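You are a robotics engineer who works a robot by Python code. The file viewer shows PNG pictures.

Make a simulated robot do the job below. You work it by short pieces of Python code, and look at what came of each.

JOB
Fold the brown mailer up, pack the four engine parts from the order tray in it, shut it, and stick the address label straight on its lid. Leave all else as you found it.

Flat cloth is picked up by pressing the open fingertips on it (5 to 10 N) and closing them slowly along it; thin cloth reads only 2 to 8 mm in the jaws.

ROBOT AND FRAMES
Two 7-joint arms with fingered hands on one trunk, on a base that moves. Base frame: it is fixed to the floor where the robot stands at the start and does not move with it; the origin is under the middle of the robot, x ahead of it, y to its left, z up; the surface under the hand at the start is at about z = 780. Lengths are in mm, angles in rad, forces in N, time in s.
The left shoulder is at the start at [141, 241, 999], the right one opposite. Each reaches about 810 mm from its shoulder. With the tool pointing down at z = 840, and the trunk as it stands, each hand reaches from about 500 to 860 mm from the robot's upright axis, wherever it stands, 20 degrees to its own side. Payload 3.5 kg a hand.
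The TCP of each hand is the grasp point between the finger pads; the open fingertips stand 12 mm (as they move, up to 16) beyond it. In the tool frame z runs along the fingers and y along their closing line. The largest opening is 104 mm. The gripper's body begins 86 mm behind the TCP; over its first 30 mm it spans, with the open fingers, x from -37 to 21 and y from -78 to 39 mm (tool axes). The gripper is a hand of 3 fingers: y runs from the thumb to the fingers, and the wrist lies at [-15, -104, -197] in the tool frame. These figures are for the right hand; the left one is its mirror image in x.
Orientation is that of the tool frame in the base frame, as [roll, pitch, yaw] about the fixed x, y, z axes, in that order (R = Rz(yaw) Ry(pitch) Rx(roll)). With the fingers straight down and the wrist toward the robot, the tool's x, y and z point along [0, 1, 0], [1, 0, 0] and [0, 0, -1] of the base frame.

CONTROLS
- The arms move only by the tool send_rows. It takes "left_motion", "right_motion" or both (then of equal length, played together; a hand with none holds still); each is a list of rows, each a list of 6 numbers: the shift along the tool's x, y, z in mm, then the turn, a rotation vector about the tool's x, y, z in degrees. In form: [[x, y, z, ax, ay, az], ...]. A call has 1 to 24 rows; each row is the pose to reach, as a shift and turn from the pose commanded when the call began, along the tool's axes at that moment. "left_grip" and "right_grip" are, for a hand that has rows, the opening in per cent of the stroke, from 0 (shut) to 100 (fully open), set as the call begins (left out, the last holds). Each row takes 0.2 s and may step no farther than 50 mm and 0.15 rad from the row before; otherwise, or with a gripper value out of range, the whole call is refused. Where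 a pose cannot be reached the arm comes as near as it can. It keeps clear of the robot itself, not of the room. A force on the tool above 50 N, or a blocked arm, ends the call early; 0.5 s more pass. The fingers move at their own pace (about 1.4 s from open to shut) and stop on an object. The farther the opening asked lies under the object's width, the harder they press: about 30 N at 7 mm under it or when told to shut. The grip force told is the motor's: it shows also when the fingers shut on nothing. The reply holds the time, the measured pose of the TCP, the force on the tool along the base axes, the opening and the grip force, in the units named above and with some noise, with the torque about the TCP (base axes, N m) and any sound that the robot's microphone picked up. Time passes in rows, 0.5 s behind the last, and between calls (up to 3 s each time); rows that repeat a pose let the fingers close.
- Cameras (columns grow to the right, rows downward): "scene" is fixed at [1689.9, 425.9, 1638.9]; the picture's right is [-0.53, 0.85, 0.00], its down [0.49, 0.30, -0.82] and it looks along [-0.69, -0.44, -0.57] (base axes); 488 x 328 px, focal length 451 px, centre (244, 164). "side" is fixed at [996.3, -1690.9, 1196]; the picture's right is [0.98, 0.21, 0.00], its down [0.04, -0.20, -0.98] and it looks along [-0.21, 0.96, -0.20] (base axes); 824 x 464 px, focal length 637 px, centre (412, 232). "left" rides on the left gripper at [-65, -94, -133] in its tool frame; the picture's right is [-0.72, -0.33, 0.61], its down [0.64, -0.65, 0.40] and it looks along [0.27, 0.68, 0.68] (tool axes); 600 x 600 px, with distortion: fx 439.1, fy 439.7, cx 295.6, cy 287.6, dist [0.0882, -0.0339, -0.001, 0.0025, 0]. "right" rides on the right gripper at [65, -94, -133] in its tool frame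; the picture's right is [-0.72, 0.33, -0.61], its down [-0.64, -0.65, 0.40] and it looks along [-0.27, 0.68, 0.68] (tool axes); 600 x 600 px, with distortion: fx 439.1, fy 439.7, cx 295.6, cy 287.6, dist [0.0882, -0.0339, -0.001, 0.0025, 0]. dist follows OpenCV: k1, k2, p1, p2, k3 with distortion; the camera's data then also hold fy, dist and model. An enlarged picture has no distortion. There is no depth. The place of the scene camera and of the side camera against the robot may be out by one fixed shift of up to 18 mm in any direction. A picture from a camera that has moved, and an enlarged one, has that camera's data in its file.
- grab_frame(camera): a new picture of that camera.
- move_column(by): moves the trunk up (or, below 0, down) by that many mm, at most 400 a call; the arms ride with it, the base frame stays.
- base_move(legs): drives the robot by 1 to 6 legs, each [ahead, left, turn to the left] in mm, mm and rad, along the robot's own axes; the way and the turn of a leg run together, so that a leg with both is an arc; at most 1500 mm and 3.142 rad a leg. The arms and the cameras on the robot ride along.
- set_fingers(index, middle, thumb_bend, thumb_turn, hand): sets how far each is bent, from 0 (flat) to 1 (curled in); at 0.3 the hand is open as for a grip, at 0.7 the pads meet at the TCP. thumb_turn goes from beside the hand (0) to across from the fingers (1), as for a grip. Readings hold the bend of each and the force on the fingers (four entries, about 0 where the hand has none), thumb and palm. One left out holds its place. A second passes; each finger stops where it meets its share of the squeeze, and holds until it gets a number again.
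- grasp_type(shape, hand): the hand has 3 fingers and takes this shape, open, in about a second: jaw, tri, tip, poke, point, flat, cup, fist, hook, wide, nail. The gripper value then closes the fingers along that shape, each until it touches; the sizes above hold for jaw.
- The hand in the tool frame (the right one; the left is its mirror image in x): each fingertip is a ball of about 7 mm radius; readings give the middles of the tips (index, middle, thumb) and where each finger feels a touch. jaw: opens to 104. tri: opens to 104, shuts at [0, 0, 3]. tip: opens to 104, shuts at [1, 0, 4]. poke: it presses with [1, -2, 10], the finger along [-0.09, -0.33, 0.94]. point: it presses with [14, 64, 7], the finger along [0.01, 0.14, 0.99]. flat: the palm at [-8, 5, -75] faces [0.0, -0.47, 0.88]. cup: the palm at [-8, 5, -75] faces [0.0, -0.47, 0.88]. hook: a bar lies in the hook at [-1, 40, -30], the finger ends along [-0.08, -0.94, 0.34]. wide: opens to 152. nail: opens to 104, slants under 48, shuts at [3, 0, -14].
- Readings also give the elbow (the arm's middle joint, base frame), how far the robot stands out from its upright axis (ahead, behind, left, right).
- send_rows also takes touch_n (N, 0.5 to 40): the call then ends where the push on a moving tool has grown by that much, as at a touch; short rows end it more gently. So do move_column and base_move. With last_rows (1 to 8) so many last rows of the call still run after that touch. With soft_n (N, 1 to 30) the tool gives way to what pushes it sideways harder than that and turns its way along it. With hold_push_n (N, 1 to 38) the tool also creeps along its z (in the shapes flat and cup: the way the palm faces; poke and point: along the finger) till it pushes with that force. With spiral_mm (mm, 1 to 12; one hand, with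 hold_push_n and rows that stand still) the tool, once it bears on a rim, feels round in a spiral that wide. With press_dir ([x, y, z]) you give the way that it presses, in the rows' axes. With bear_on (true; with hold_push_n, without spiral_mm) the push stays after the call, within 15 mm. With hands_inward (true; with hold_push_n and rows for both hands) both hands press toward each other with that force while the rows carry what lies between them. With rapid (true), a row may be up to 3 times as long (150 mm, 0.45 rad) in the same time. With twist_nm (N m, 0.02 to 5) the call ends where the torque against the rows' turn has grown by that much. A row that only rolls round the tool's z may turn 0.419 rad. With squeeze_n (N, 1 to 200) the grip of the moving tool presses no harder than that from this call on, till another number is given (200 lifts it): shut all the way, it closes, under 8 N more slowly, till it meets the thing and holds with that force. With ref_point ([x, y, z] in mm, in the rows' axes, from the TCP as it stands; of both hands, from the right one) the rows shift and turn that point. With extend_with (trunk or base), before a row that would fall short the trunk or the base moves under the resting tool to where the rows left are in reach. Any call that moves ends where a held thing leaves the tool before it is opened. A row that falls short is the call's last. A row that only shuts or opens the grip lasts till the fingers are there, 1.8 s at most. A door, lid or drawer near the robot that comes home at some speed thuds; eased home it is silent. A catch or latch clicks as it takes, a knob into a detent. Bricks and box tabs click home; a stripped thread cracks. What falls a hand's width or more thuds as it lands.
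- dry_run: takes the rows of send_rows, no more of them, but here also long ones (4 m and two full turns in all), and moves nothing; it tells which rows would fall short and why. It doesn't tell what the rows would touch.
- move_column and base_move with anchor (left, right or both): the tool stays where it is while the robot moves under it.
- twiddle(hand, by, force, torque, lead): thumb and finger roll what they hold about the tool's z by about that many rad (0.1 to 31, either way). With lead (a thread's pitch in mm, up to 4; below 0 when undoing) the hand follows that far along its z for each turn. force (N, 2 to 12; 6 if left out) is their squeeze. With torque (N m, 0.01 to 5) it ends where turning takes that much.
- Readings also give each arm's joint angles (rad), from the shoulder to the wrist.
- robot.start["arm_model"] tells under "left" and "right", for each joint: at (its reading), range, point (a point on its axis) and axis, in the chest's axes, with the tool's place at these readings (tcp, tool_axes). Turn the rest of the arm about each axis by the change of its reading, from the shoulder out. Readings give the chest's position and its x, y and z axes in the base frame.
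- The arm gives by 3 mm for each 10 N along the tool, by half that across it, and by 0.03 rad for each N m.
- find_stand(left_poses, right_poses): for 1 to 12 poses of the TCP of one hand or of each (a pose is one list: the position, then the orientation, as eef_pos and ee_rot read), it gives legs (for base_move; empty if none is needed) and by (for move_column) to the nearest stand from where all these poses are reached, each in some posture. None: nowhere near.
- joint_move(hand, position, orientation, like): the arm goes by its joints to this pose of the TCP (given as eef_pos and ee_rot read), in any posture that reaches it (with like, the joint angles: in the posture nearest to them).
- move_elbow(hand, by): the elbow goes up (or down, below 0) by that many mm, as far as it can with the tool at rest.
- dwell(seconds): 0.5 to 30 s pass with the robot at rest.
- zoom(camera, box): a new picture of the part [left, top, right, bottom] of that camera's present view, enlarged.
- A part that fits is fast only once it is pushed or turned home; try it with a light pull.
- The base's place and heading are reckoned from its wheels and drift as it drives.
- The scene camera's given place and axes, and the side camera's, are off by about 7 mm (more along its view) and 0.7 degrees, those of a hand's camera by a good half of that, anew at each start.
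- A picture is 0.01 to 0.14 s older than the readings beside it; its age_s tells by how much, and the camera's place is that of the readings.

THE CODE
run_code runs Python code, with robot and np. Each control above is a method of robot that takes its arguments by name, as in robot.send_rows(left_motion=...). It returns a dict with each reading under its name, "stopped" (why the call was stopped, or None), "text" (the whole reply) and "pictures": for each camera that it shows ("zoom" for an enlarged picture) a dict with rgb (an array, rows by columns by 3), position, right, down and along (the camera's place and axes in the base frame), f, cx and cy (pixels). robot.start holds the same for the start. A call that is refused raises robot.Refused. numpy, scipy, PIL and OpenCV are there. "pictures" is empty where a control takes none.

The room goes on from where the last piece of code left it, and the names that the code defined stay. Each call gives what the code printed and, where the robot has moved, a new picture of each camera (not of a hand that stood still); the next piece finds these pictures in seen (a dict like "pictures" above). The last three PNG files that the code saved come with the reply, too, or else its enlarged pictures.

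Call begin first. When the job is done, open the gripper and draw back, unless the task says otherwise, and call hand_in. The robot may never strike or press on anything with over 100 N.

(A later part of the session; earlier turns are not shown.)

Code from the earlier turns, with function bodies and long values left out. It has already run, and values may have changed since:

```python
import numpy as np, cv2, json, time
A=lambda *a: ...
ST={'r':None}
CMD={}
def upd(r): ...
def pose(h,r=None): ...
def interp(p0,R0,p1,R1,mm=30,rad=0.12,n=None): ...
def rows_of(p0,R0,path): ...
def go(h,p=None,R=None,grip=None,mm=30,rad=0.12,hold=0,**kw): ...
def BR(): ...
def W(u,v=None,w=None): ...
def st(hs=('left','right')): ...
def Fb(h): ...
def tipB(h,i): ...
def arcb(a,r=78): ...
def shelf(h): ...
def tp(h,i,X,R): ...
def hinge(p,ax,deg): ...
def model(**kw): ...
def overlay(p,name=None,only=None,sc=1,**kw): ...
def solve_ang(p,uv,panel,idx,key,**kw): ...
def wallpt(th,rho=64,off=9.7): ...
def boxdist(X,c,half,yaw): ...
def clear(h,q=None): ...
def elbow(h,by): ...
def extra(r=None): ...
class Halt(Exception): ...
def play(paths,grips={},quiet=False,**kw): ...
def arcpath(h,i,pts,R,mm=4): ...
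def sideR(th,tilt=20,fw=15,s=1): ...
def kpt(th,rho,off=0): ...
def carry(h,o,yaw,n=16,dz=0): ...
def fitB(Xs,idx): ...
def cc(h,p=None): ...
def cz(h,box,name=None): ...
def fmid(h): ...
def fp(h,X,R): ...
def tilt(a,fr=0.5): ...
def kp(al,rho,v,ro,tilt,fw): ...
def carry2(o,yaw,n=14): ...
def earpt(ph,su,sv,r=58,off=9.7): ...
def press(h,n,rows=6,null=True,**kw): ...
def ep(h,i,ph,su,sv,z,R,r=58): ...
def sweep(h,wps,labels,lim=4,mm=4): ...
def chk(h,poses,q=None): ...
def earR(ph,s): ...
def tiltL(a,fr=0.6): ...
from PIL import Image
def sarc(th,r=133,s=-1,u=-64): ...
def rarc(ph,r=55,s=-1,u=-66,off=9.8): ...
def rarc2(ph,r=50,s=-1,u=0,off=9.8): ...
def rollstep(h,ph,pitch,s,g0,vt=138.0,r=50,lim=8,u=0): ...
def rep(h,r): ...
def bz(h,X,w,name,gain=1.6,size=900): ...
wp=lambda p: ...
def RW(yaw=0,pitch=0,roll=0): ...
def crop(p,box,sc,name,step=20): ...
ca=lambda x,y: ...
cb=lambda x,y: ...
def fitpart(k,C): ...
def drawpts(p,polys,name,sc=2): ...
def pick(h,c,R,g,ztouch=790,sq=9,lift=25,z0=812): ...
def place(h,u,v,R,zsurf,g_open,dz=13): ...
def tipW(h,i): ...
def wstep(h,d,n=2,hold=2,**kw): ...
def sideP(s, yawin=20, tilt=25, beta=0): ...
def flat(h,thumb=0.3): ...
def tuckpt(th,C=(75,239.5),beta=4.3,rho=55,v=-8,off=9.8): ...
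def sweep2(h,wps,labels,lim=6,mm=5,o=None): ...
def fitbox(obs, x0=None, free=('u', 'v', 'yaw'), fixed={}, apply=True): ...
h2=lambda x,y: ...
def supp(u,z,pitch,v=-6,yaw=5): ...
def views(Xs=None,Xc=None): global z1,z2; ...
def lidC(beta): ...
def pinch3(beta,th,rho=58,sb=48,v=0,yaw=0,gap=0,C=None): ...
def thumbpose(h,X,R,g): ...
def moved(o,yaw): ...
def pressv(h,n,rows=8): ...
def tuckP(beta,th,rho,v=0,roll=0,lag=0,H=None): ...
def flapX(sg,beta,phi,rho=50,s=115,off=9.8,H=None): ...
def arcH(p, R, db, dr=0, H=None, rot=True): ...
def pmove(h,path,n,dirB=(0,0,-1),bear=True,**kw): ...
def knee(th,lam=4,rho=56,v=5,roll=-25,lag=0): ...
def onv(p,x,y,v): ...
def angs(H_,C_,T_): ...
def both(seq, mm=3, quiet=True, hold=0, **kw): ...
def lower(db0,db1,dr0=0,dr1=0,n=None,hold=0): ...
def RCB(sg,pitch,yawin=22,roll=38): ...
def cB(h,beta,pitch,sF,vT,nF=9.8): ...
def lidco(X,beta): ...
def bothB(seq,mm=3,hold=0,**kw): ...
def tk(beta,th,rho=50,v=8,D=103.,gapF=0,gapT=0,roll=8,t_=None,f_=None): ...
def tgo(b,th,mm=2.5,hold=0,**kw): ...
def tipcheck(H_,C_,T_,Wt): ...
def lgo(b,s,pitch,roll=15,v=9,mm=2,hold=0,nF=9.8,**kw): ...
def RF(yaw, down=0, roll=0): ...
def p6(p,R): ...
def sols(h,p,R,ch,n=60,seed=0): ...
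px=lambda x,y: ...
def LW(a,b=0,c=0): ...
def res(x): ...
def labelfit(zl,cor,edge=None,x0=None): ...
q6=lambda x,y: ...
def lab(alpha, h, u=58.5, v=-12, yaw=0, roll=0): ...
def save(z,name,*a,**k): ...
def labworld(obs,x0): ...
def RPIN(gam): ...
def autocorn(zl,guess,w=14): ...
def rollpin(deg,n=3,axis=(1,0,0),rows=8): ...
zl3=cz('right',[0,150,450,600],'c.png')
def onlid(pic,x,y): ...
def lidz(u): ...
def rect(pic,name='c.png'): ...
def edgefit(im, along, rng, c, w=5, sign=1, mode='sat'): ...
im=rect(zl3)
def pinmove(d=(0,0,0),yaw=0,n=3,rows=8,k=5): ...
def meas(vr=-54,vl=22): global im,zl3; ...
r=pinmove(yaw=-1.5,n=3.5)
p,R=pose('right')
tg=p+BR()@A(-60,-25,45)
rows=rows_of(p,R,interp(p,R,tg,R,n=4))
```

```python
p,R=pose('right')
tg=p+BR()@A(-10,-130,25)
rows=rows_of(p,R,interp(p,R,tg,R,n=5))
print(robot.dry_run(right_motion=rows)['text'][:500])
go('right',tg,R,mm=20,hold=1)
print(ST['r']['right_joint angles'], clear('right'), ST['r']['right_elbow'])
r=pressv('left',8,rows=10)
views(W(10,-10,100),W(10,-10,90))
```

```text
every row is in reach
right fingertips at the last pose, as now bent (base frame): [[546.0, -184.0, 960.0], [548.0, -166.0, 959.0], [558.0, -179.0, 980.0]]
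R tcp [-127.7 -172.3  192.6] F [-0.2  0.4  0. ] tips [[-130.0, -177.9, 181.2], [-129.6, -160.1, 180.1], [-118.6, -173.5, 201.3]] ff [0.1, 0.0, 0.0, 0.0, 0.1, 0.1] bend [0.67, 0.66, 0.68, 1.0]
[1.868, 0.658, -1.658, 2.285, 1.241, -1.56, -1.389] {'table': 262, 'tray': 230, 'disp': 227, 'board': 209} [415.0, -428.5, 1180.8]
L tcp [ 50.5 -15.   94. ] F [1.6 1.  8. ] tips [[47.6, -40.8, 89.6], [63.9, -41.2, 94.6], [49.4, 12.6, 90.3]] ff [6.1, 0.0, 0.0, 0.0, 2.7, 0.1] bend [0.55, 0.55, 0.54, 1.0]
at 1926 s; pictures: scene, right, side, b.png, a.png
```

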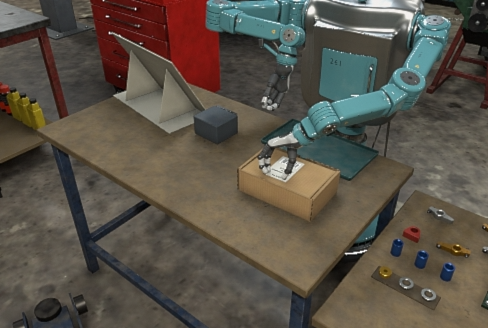

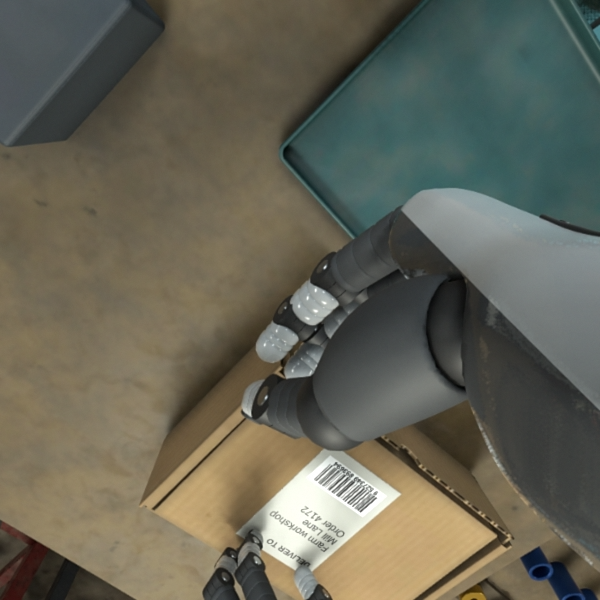

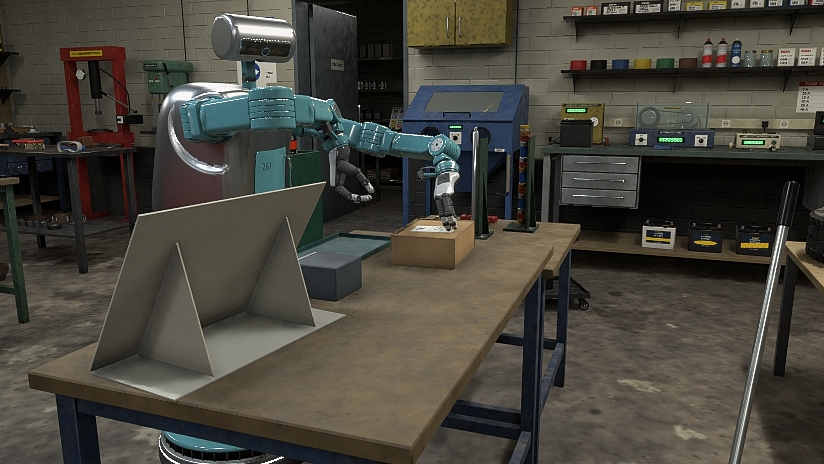

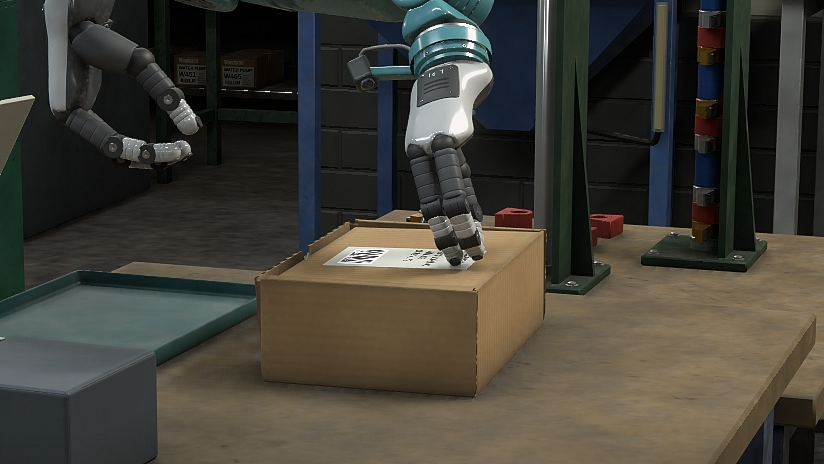

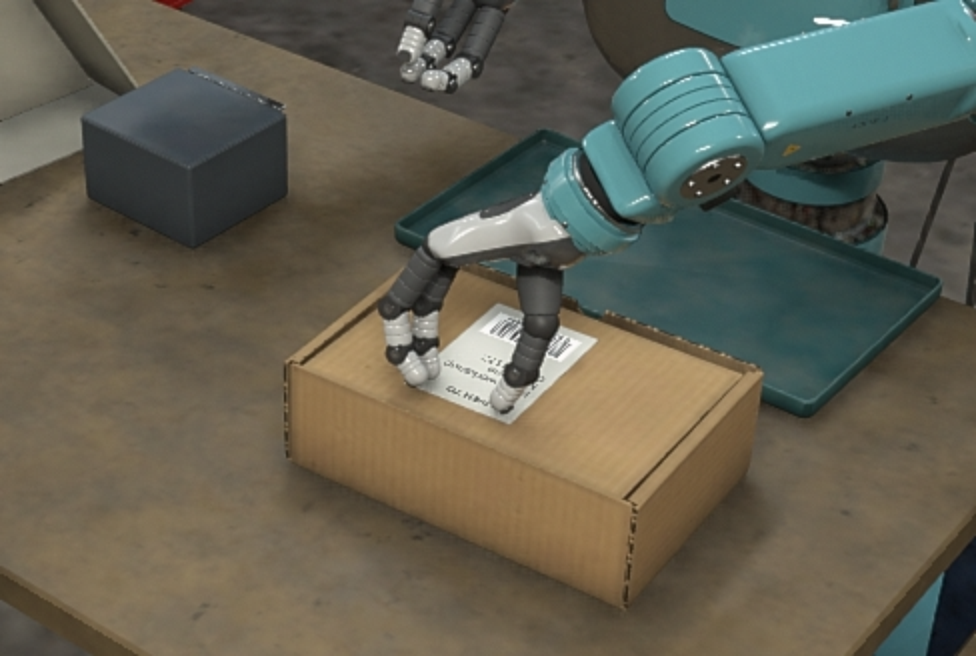

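```python
pP,RPp=pose('left')
t=np.array(ST['r']['left_fingertips']); TPp=(t[0]+t[2])/2
def spot(u,v,n=8,grip=None):
    p,R=pose('left'); CMD.pop('left',None)
    go('left',p+A(0,0,9),R,mm=5,quiet=True)
    go('left',W(u,v,lidz(u)+16)-RPp@TPp,RPp,mm=15,hold=1,quiet=True,grip=grip)
    go('left',W(u,v,lidz(u)+4)-RPp@TPp,RPp,mm=2,touch_n=1.5,quiet=True)
    r=pressv('left',n,rows=10)
    return r
for u in (25,2):
    spot(u,-15.5)
views(W(10,-10,100),W(10,-10,90))
```

```text
touch at row 5
L tcp [ 28.2 -17.1  93.8] F [-2.1 -0.4  8.6] tips [[25.8, -43.2, 88.9], [41.5, -43.4, 94.4], [27.4, 11.1, 91.3]] ff [7.4, 0.0, 0.0, 0.0, 0.6, 0.0] bend [0.55, 0.55, 0.53, 1.0]
touch at row 6
L tcp [  3.7 -16.8  93.7] F [-1.8  0.2  7.4] tips [[0.3, -43.8, 89.5], [17.0, -43.1, 94.4], [2.6, 10.8, 90.0]] ff [0.0, 0.0, 0.0, 0.1, 7.4, 0.1] bend [0.55, 0.55, 0.56, 1.0]
at 1938 s; pictures: scene, left, side, b.png, a.png
```

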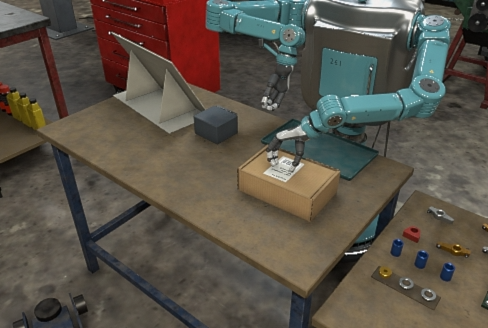

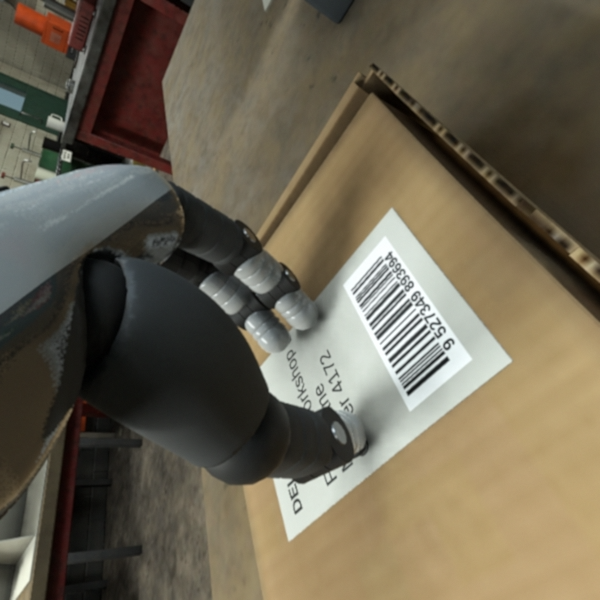

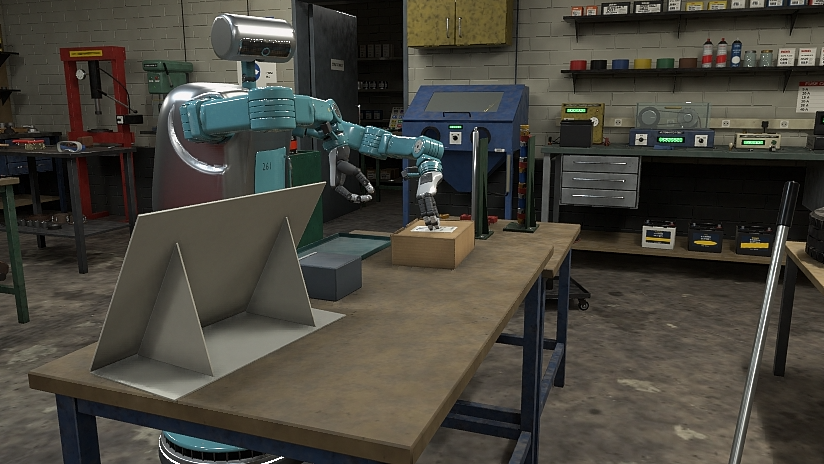

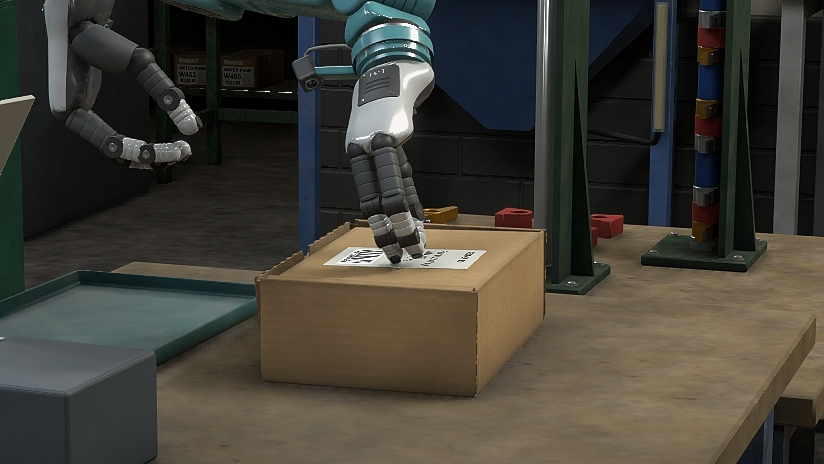

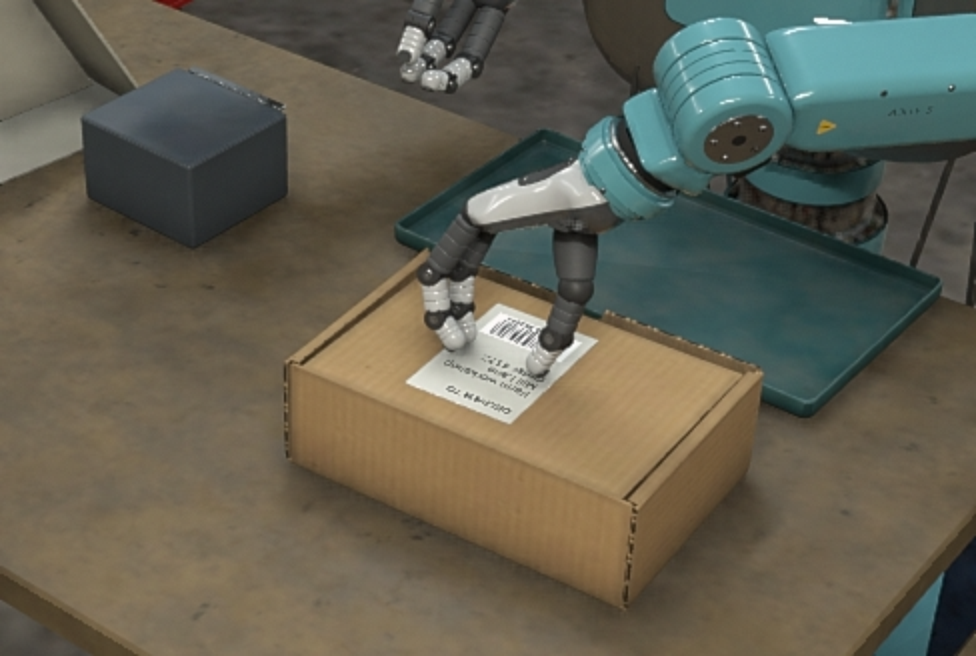

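```python
def rock(n=8):
    ff=ST['r']['left_finger forces']
    if min(ff[0],ff[4])>3: return
    s=-1 if ff[0]>ff[4] else 1; i=4 if s<0 else 0
    for k in range(3):
        p,R=pose('left'); rv=R.T@(BR()@A(1,0,0))*0.7*s; t=np.array(ST['r']['left_fingertips']); ref=(t[0]+t[2])/2; dz=R.T@A(0,0,-1)
        rw=[[0,0,0]+[float(x) for x in rv*min(1,(j+1)/3)] for j in range(8)]
        r=upd(robot.send_rows(left_motion=rw,hold_push_n=n,bear_on=True,press_dir=[float(x) for x in dz],ref_point=[float(x) for x in ref])); CMD.pop('left',None); extra(r)
        if r['left_finger forces'][i]>3.5: break
    st(('left',))
rock()
for u in (-22,-44):
    spot(u,-15.5); rock()
views(W(10,-10,100),W(10,-10,90))
```

```text
L tcp [  3.5 -18.   92.2] F [-1.3  1.3  8.4] tips [[0.8, -44.0, 87.8], [16.8, -44.3, 92.7], [2.4, 9.6, 88.7]] ff [4.1, 0.0, 0.1, 0.0, 4.6, 0.0] bend [0.55, 0.55, 0.55, 1.0]
touch at row 5
L tcp [-19.1 -16.9  90.8] F [-1.6  0.5  8.9] tips [[-23.0, -44.3, 85.5], [-5.7, -43.1, 91.3], [-20.0, 10.8, 87.0]] ff [0.9, 0.0, 0.1, 0.0, 6.9, 0.0] bend [0.55, 0.55, 0.55, 1.0]
L tcp [-19.1 -16.3  91.8] F [0.3 2.6 7. ] tips [[-21.8, -44.1, 87.0], [-5.8, -42.5, 92.3], [-19.9, 11.4, 88.1]] ff [3.8, 0.0, 0.0, 0.1, 4.2, 0.2] bend [0.55, 0.55, 0.55, 1.0]
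touch at row 6
L tcp [-43.1 -17.4  91.6] F [-1.   1.4  9.4] tips [[-45.8, -45.3, 87.0], [-29.7, -43.6, 92.2], [-43.4, 9.6, 86.7]] ff [0.1, 0.1, 0.0, 0.0, 9.2, 0.0] bend [0.55, 0.55, 0.57, 1.0]
L tcp [-42.6 -18.1  91.4] F [-0.   1.1  7.6] tips [[-45.7, -44.9, 87.2], [-29.2, -44.3, 91.7], [-44.2, 10.2, 89.0]] ff [7.4, 0.0, 0.1, 0.1, 0.0, 0.0] bend [0.55, 0.55, 0.53, 1.0]
at 1957 s; pictures: scene, left, side, b.png, a.png
```

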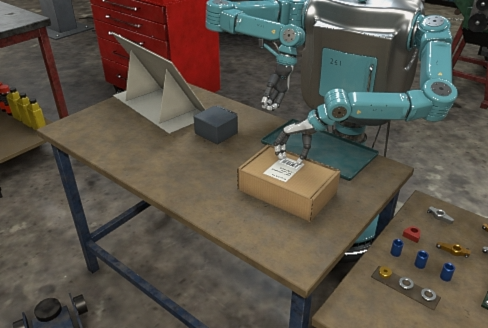

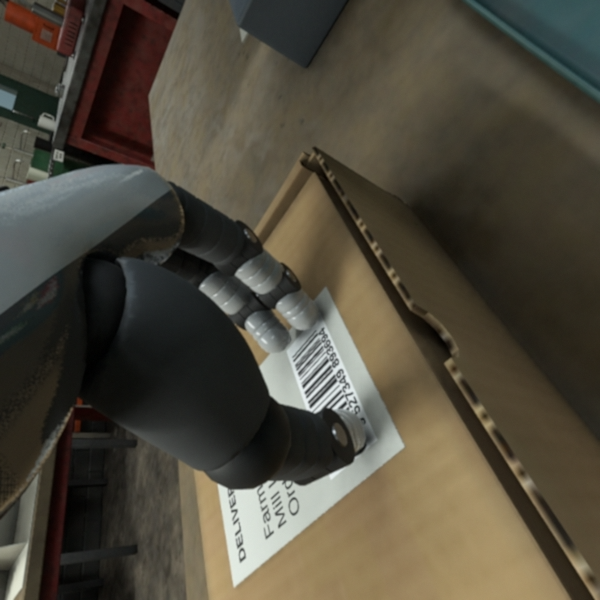

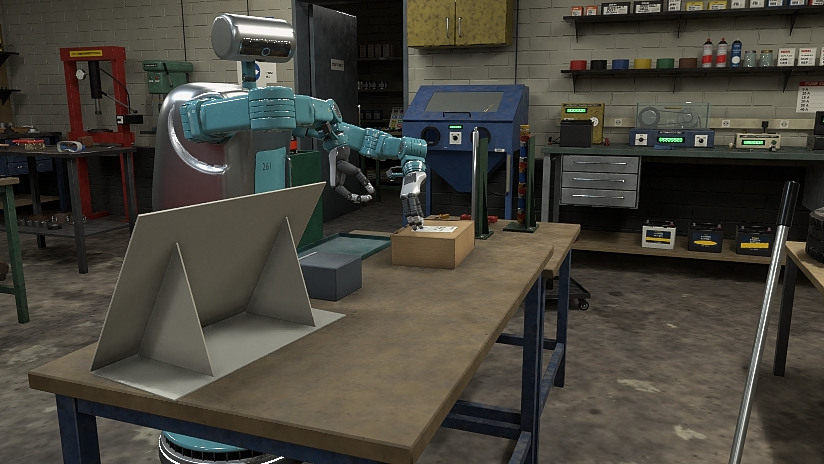

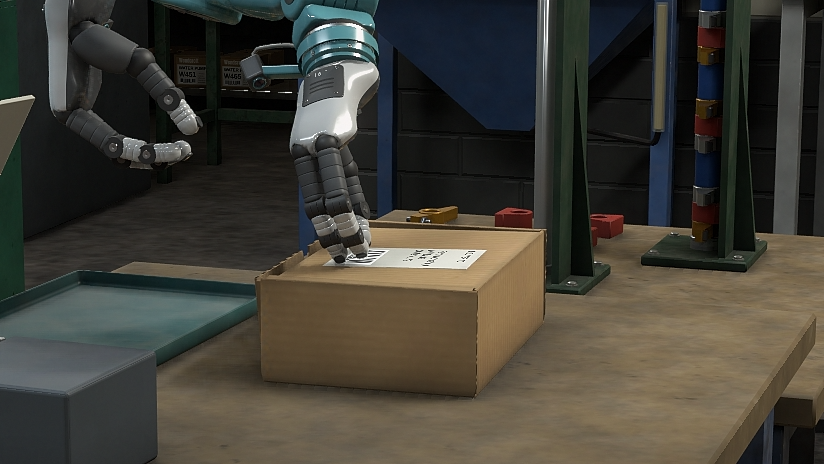

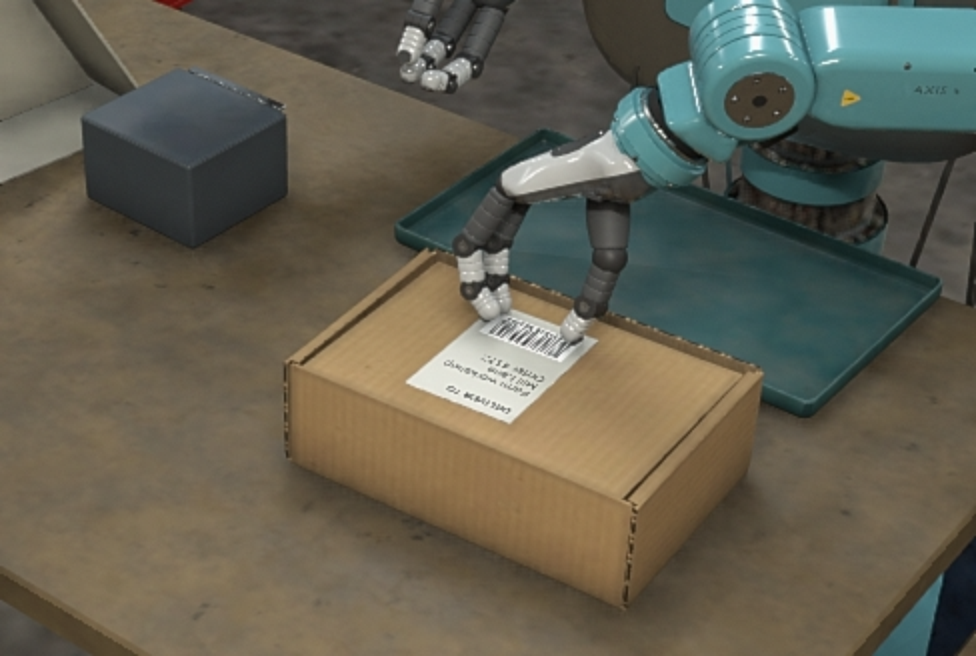

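```python
p,R=pose('left'); CMD.pop('left',None)
go('left',p+A(0,0,14),R,mm=5,quiet=True)
go('left',p+A(0,0,14),R,grip=8,hold=4)
t=np.array(ST['r']['left_fingertips']); TPp=(t[0]+t[2])/2
for u in (-43,-20,2,25,47):
    spot(u,-15.5,n=10)
views(W(10,-10,100),W(10,-10,90))
```

```text
L tcp [-42.9 -18.3 105.3] F [-0.7  0.4  0.2] tips [[-46.9, -27.5, 101.1], [-30.2, -26.3, 106.0], [-42.6, -12.7, 104.3]] ff [0.1, 0.1, 0.1, 0.0, 0.0, 0.1] bend [0.7, 0.69, 0.67, 1.0]
touch at row 5
L tcp [-41.6 -13.4  91.9] F [-2.5  0.7 11.3] tips [[-45.9, -24.5, 87.0], [-29.5, -24.2, 91.7], [-41.7, -1.2, 88.3]] ff [10.7, 0.0, 0.0, 0.0, 0.0, 0.0] bend [0.68, 0.67, 0.66, 1.0]
touch at row 4
L tcp [-16.1 -13.7  91.8] F [-1.7  0.  10. ] tips [[-20.4, -24.0, 87.0], [-4.0, -24.3, 91.4], [-15.9, -0.0, 88.7]] ff [9.8, 0.0, 0.1, 0.0, 0.0, 0.1] bend [0.68, 0.67, 0.66, 1.0]
touch at row 4
L tcp [  4.9 -12.9  93.2] F [-1.5  1.8  9.7] tips [[1.0, -24.2, 87.9], [16.9, -23.7, 92.9], [5.8, -2.3, 89.4]] ff [8.5, 0.1, 0.0, 0.0, 1.4, 0.0] bend [0.68, 0.67, 0.67, 1.0]
touch at row 4
L tcp [ 27.2 -15.4  93.5] F [-0.3 -0.2 11. ] tips [[23.5, -26.2, 88.6], [39.3, -26.1, 93.2], [27.5, -3.3, 89.9]] ff [11.2, 0.0, 0.0, 0.0, 0.0, 0.0] bend [0.68, 0.67, 0.67, 1.0]
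touch at row 5
L tcp [ 48.  -13.9  95.1] F [-0.6  0.1 11.3] tips [[43.7, -25.6, 90.5], [60.1, -24.6, 94.8], [48.4, -1.8, 91.4]] ff [10.1, 0.1, 0.1, 0.0, 0.3, 0.1] bend [0.68, 0.67, 0.67, 1.0]
at 1988 s; pictures: scene, left, side, b.png, a.png
```

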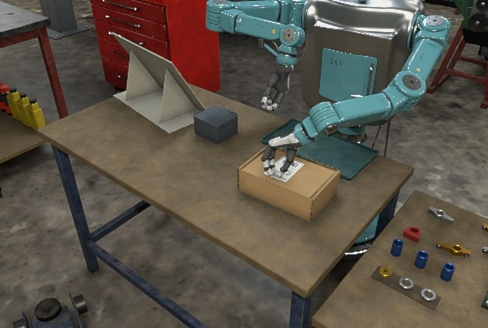

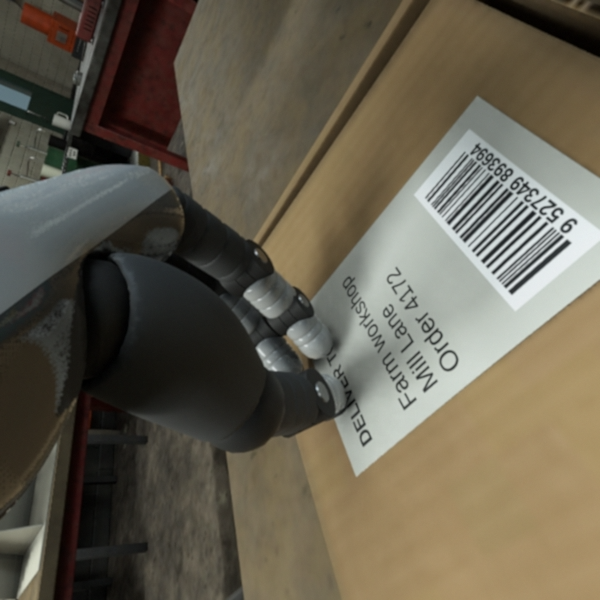

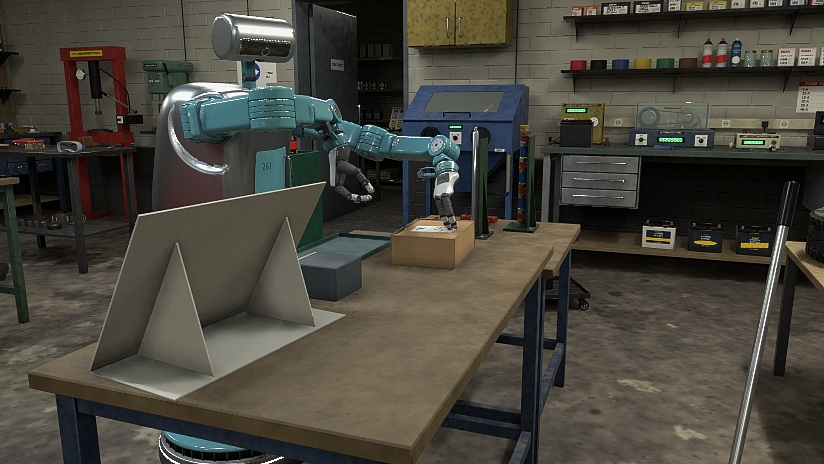

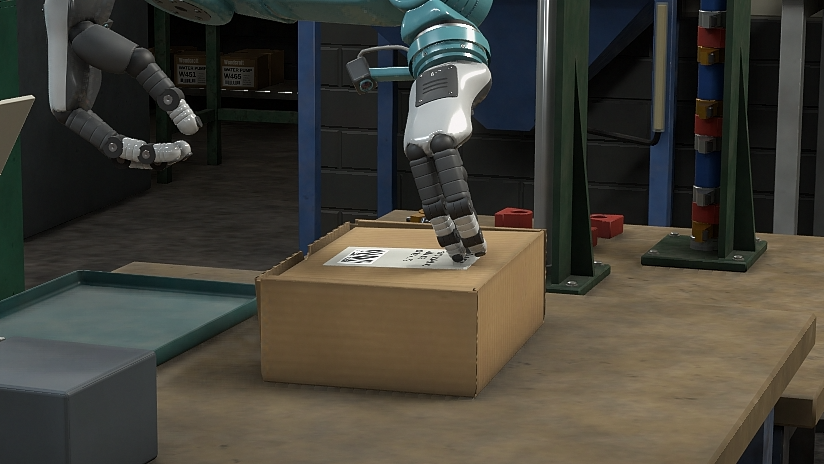

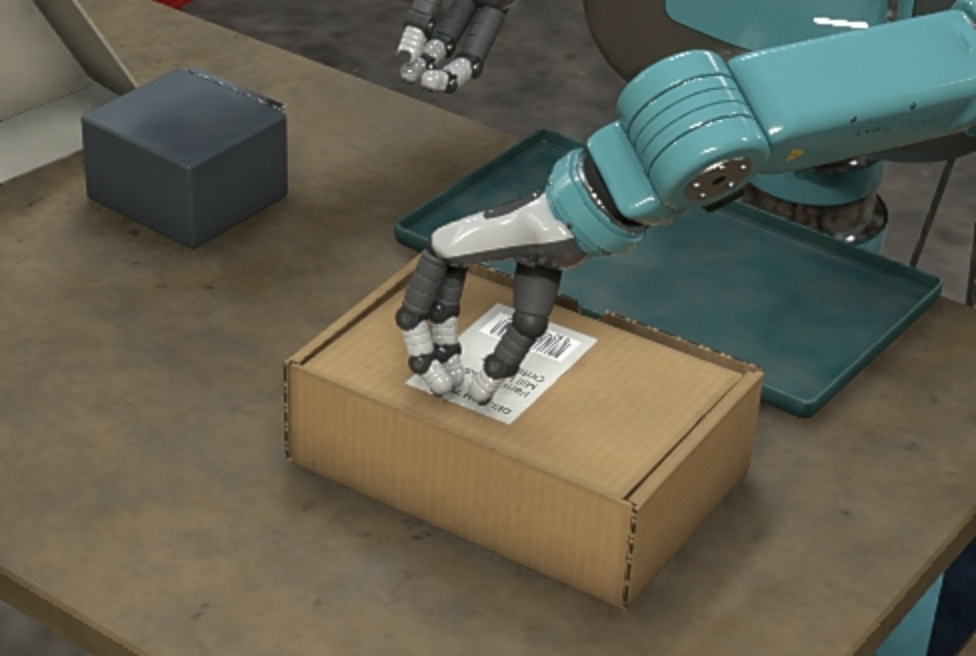

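```python
spot(2,-7,n=2.5)
def meas2(name):
    q=cz('right',[130,330,530,600],'d.png'); im=rect(q,name); return im
a_=meas2('a.png')
for k in range(2):
    r=pinmove(d=(0,6,0),n=2.5,rows=8,k=6); print(r['left_mean force'] if 'left_mean force' in r else '')
b_=meas2('b.png')
Image.fromarray(np.abs(a_.astype(int)-b_.astype(int)).clip(0,85).astype(np.uint8)*3).save('c.png')
```

```text
touch at row 5
L tcp [ 2.6 -4.3 92.8] F [1.  0.3 3.5] tips [[-1.1, -15.8, 87.9], [14.7, -15.0, 92.4], [3.0, 7.9, 89.2]] ff [2.5, 0.0, 0.0, 0.0, 0.1, 0.1] bend [0.67, 0.67, 0.67, 1.0]
L tcp [ 3.7  0.5 92.3] F [-0.7 -0.2  1. ] tips [[-0.5, -10.4, 87.4], [15.8, -10.3, 91.9], [4.0, 12.6, 88.7]] ff [1.2, 0.0, 0.0, 0.1, 0.0, 0.0] bend [0.68, 0.67, 0.67, 1.0]
[0.0, -1.17, 2.63]
L tcp [ 2.9  6.8 93.6] F [ 0.  -1.2  2.7] tips [[-1.3, -5.8, 88.1], [15.0, -3.9, 93.2], [3.3, 18.9, 90.0]] ff [3.2, 0.0, 0.0, 0.0, 0.0, 0.1] bend [0.66, 0.67, 0.66, 1.0]
[-0.24, -0.57, 2.86]
at 1997 s; pictures: scene, left, side, d.png, b.png, c.png
```

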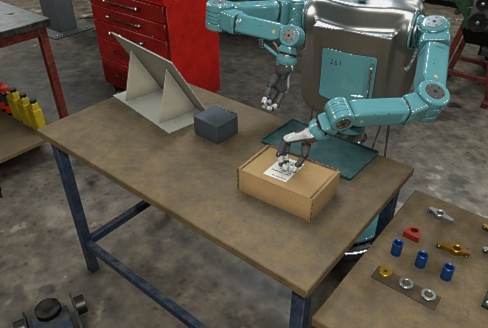

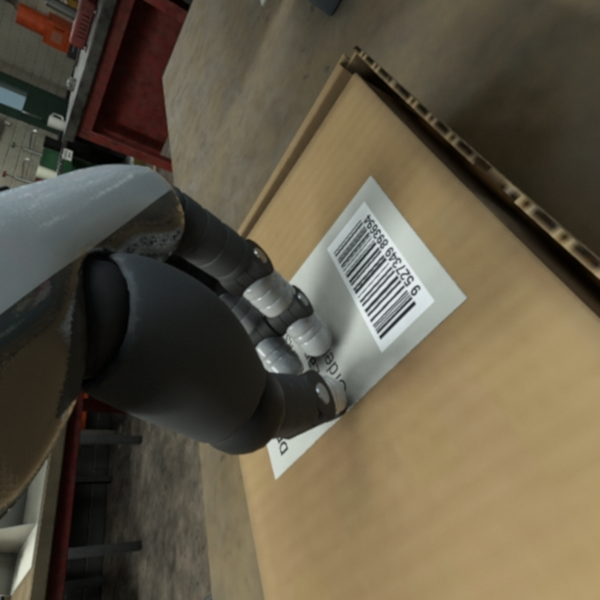

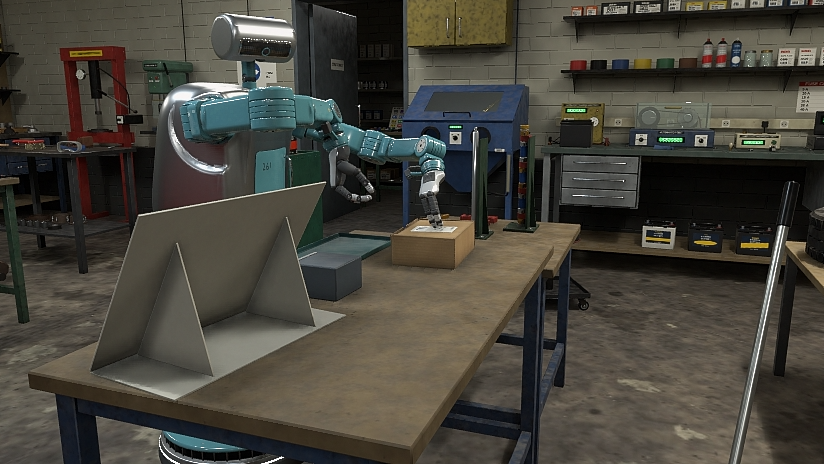

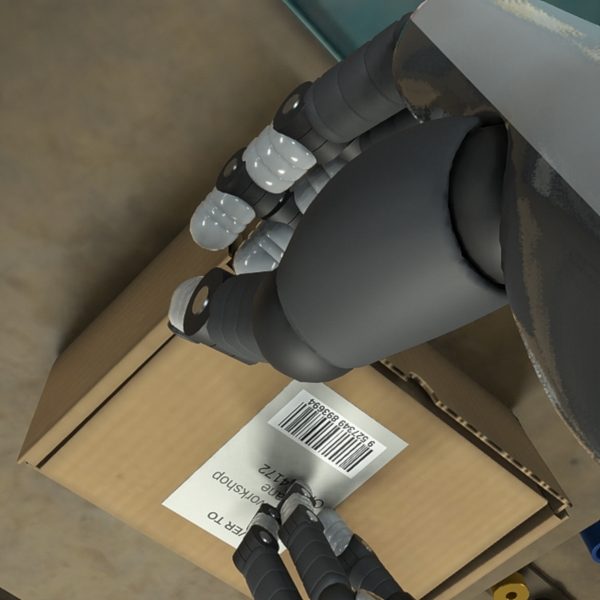

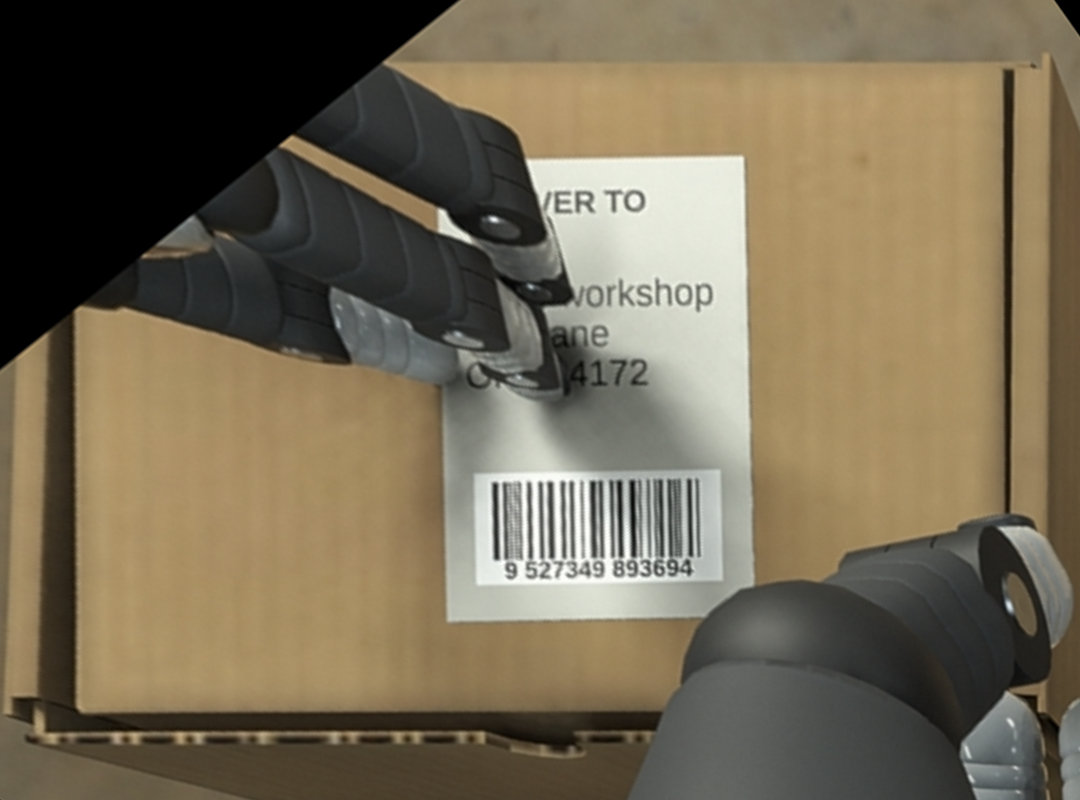

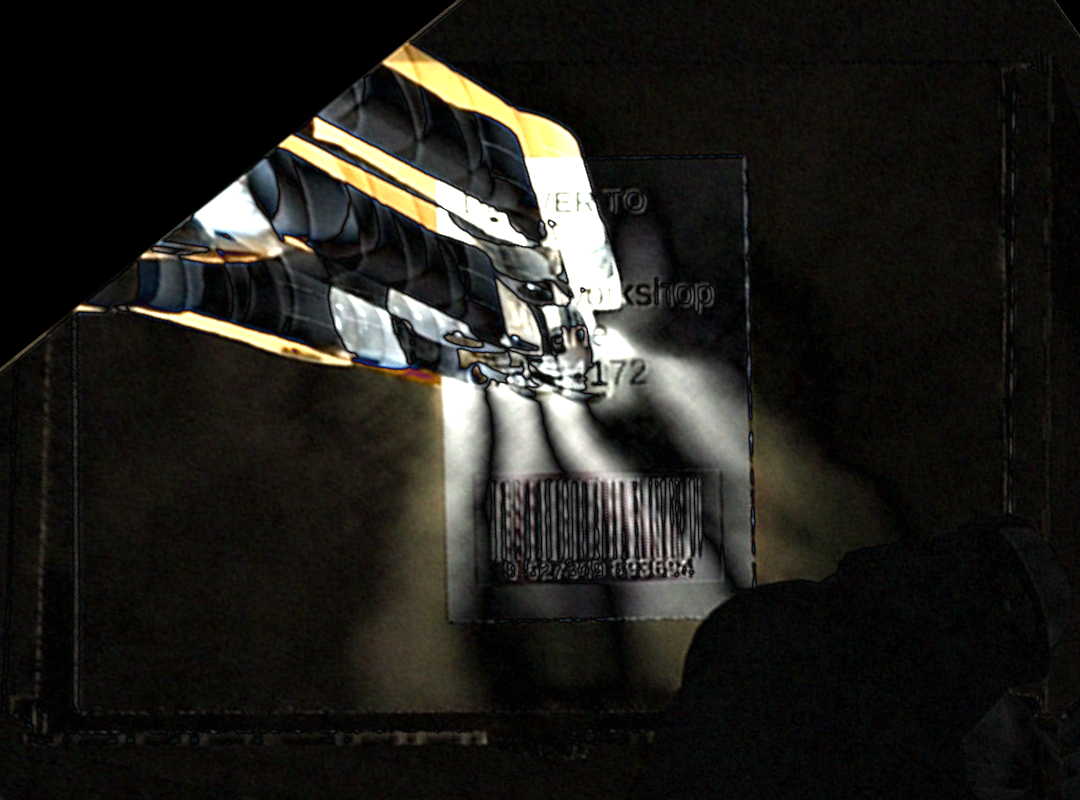

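```python
r=pressv('left',6,rows=6)
for k in range(4):
    r=pinmove(d=(0,-5,0),n=6,rows=4,k=4)
b_=meas2('b.png')
Image.fromarray(np.abs(a_.astype(int)-b_.astype(int)).clip(0,85).astype(np.uint8)*3).save('c.png')
for im_ in (a_,b_):
    print('label right',edgefit(im_,'u',(-40,50),-52,sign=1),'left',edgefit(im_,'u',(-50,-5),24,sign=-1),'| lid right',edgefit(im_,'u',(-20,75),-116,w=3,sign=1,mode='l'),'left',edgefit(im_,'u',(-70,15),116,w=3,sign=-1,mode='l'))
```

```text
L tcp [ 3.4  6.7 93.2] F [ 1.4 -2.1  5.9] tips [[-0.2, -4.7, 87.8], [15.5, -4.0, 92.9], [3.7, 18.8, 89.6]] ff [7.0, 0.1, 0.0, 0.0, 0.0, 0.0] bend [0.67, 0.67, 0.66, 1.0]
L tcp [ 2.9  3.  91.3] F [-0.4  1.9  6.2] tips [[-1.7, -6.3, 87.1], [15.0, -7.7, 90.9], [3.6, 15.6, 88.0]] ff [4.4, 0.0, 0.1, 0.0, 1.8, 0.1] bend [0.69, 0.67, 0.67, 1.0]
L tcp [ 2.4 -1.7 92.9] F [-1.1  3.   5.5] tips [[-1.6, -14.2, 88.1], [14.5, -12.4, 92.5], [2.9, 9.9, 89.8]] ff [5.4, 0.0, 0.0, 0.0, 0.0, 0.0] bend [0.66, 0.67, 0.67, 1.0]
L tcp [ 3.2 -6.9 93.5] F [-1.1  2.6  6.4] tips [[-0.5, -17.6, 87.9], [15.3, -17.6, 93.1], [3.7, 4.6, 90.4]] ff [6.6, 0.0, 0.0, 0.0, 0.0, 0.1] bend [0.67, 0.67, 0.67, 1.0]
L tcp [  2.7 -11.   93.4] F [-0.4  2.   6.5] tips [[-1.1, -23.4, 87.7], [14.8, -21.7, 93.0], [3.2, 0.6, 90.3]] ff [5.3, 0.0, 0.1, 0.1, 0.4, 0.1] bend [0.66, 0.67, 0.67, 1.0]
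label right (1.39, -52.7, 90) left (1.31, 24.7, 45) | lid right (0.17, -116.2, 95) left (0.27, 116.4, 85)
label right (1.44, -52.7, 90) left (1.31, 24.7, 45) | lid right (0.16, -116.1, 95) left (0.27, 116.4, 85)
at 2004 s; pictures: scene, left, side, d.png, b.png, c.png
```

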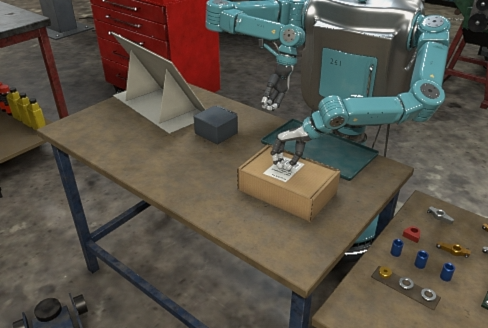

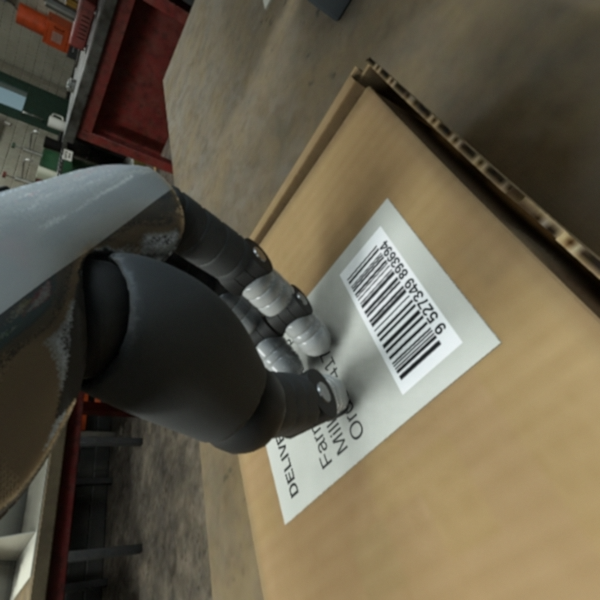

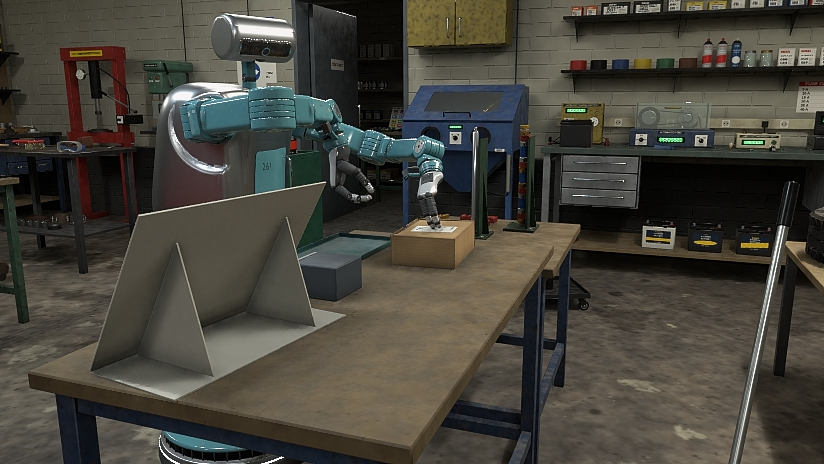

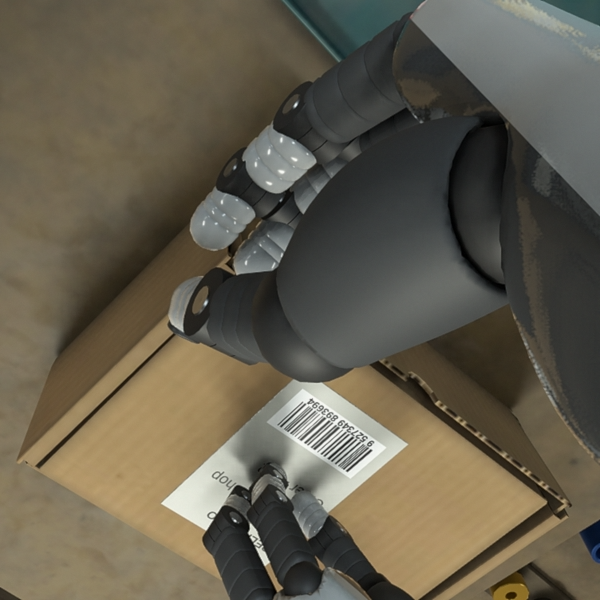

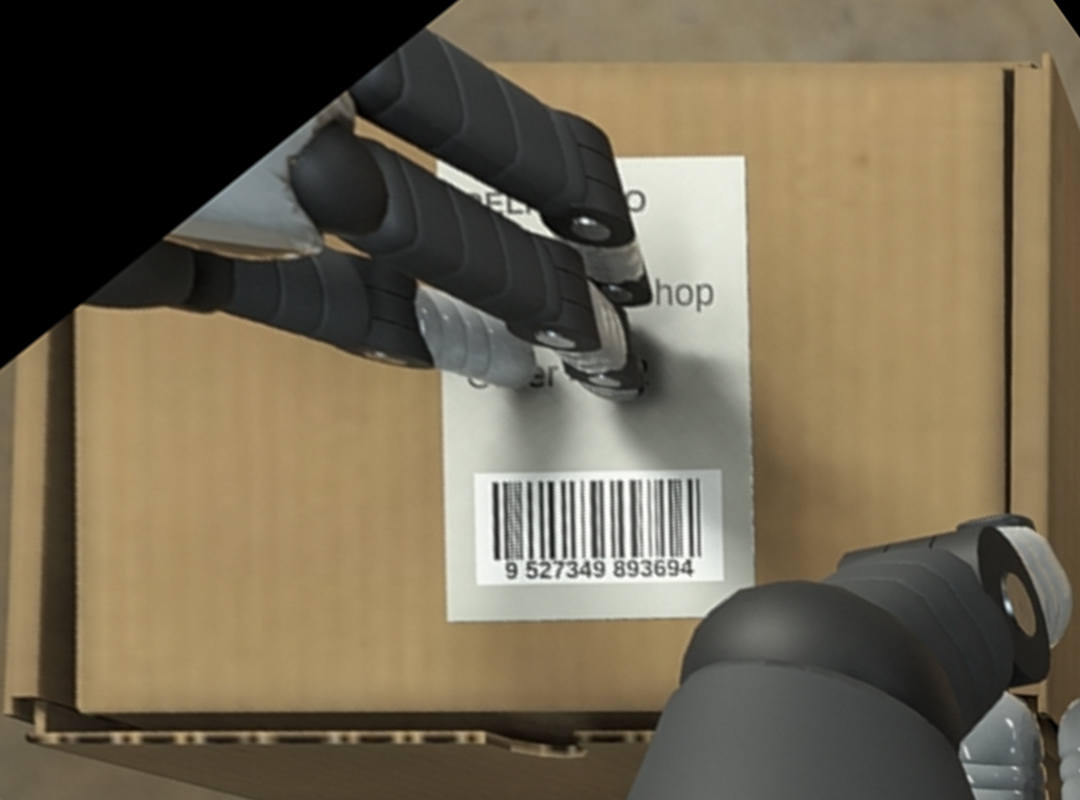

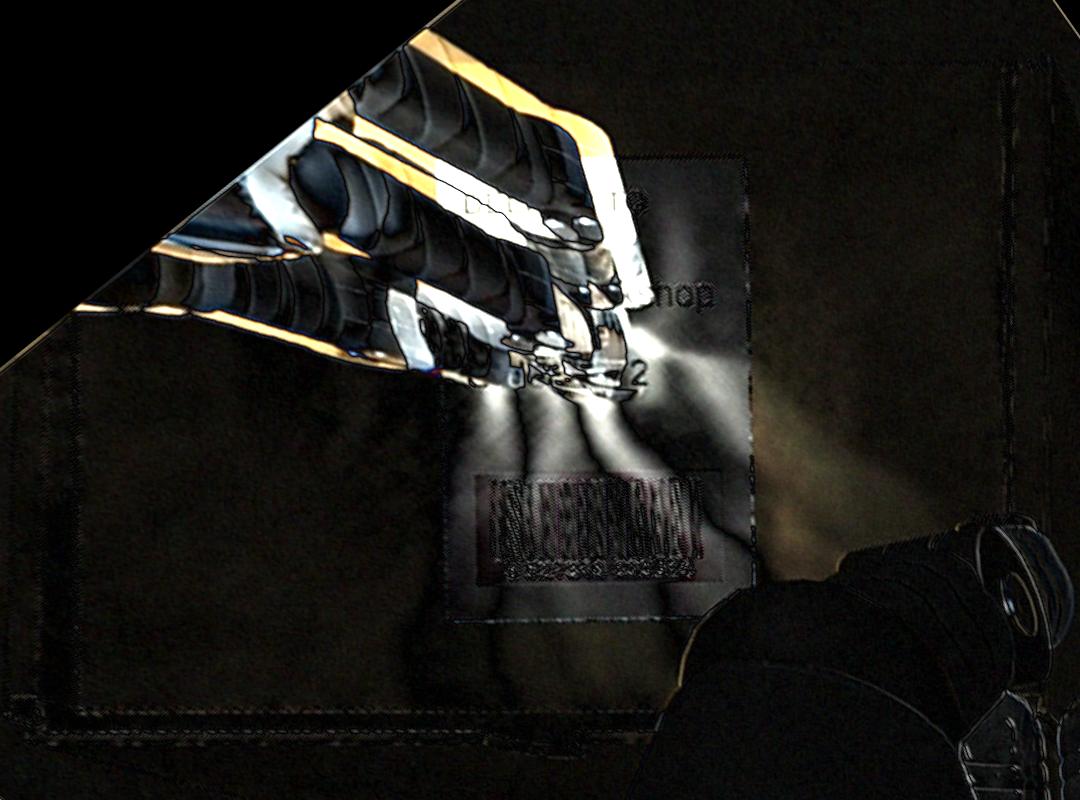

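```python
def stroke(d,n=7,k=14):
    p,R=pose('left'); dz=R.T@A(0,0,-1); dv=R.T@(BR()@A(d))
    rw=[[float(x) for x in np.r_[dv*min(1,(i+1)/k),0,0,0]] for i in range(k+2)]
    r=upd(robot.send_rows(left_motion=rw,hold_push_n=n,bear_on=True,press_dir=[float(x) for x in dz])); CMD.pop('left',None); extra(r)
    print(r['stopped'],[tipB('left',i).round(1).tolist() for i in (0,2)],(A(r['left_force'])@BR()).round(1),r['left_finger forces']); return r
def tiptarget(u,v,n=7):
    t=tipB('left',0); d=A(u-t[0],v-t[1],lidz(u)-lidz(t[0])); return stroke(d,n,k=max(3,int(np.linalg.norm(d)/7)))
tiptarget(50,-17)
tiptarget(-47,-17)
tiptarget(-47,-32); tiptarget(50,-31)
views(W(10,-10,100),W(10,-10,90))
```

```text
None [[48.7, -18.7, 88.3], [53.1, 4.3, 90.5]] [-2.6 -0.7  7.1] [6.9, 0.0, 0.0, 0.1, 0.0, 0.1]
None [[-44.3, -15.7, 85.9], [-40.2, 7.3, 88.1]] [2.5 0.1 7.3] [6.8, 0.0, 0.0, 0.0, 0.0, 0.0]
None [[-47.3, -33.6, 85.7], [-43.1, -10.6, 87.9]] [-0.3  2.6  6.8] [5.8, 0.0, 0.0, 0.0, 1.2, 0.0]
None [[48.1, -29.8, 88.2], [52.4, -6.8, 90.4]] [-1.3  1.   7.6] [7.5, 0.0, 0.1, 0.1, 0.0, 0.0]
at 2015 s; pictures: scene, left, side, b.png, a.png
```

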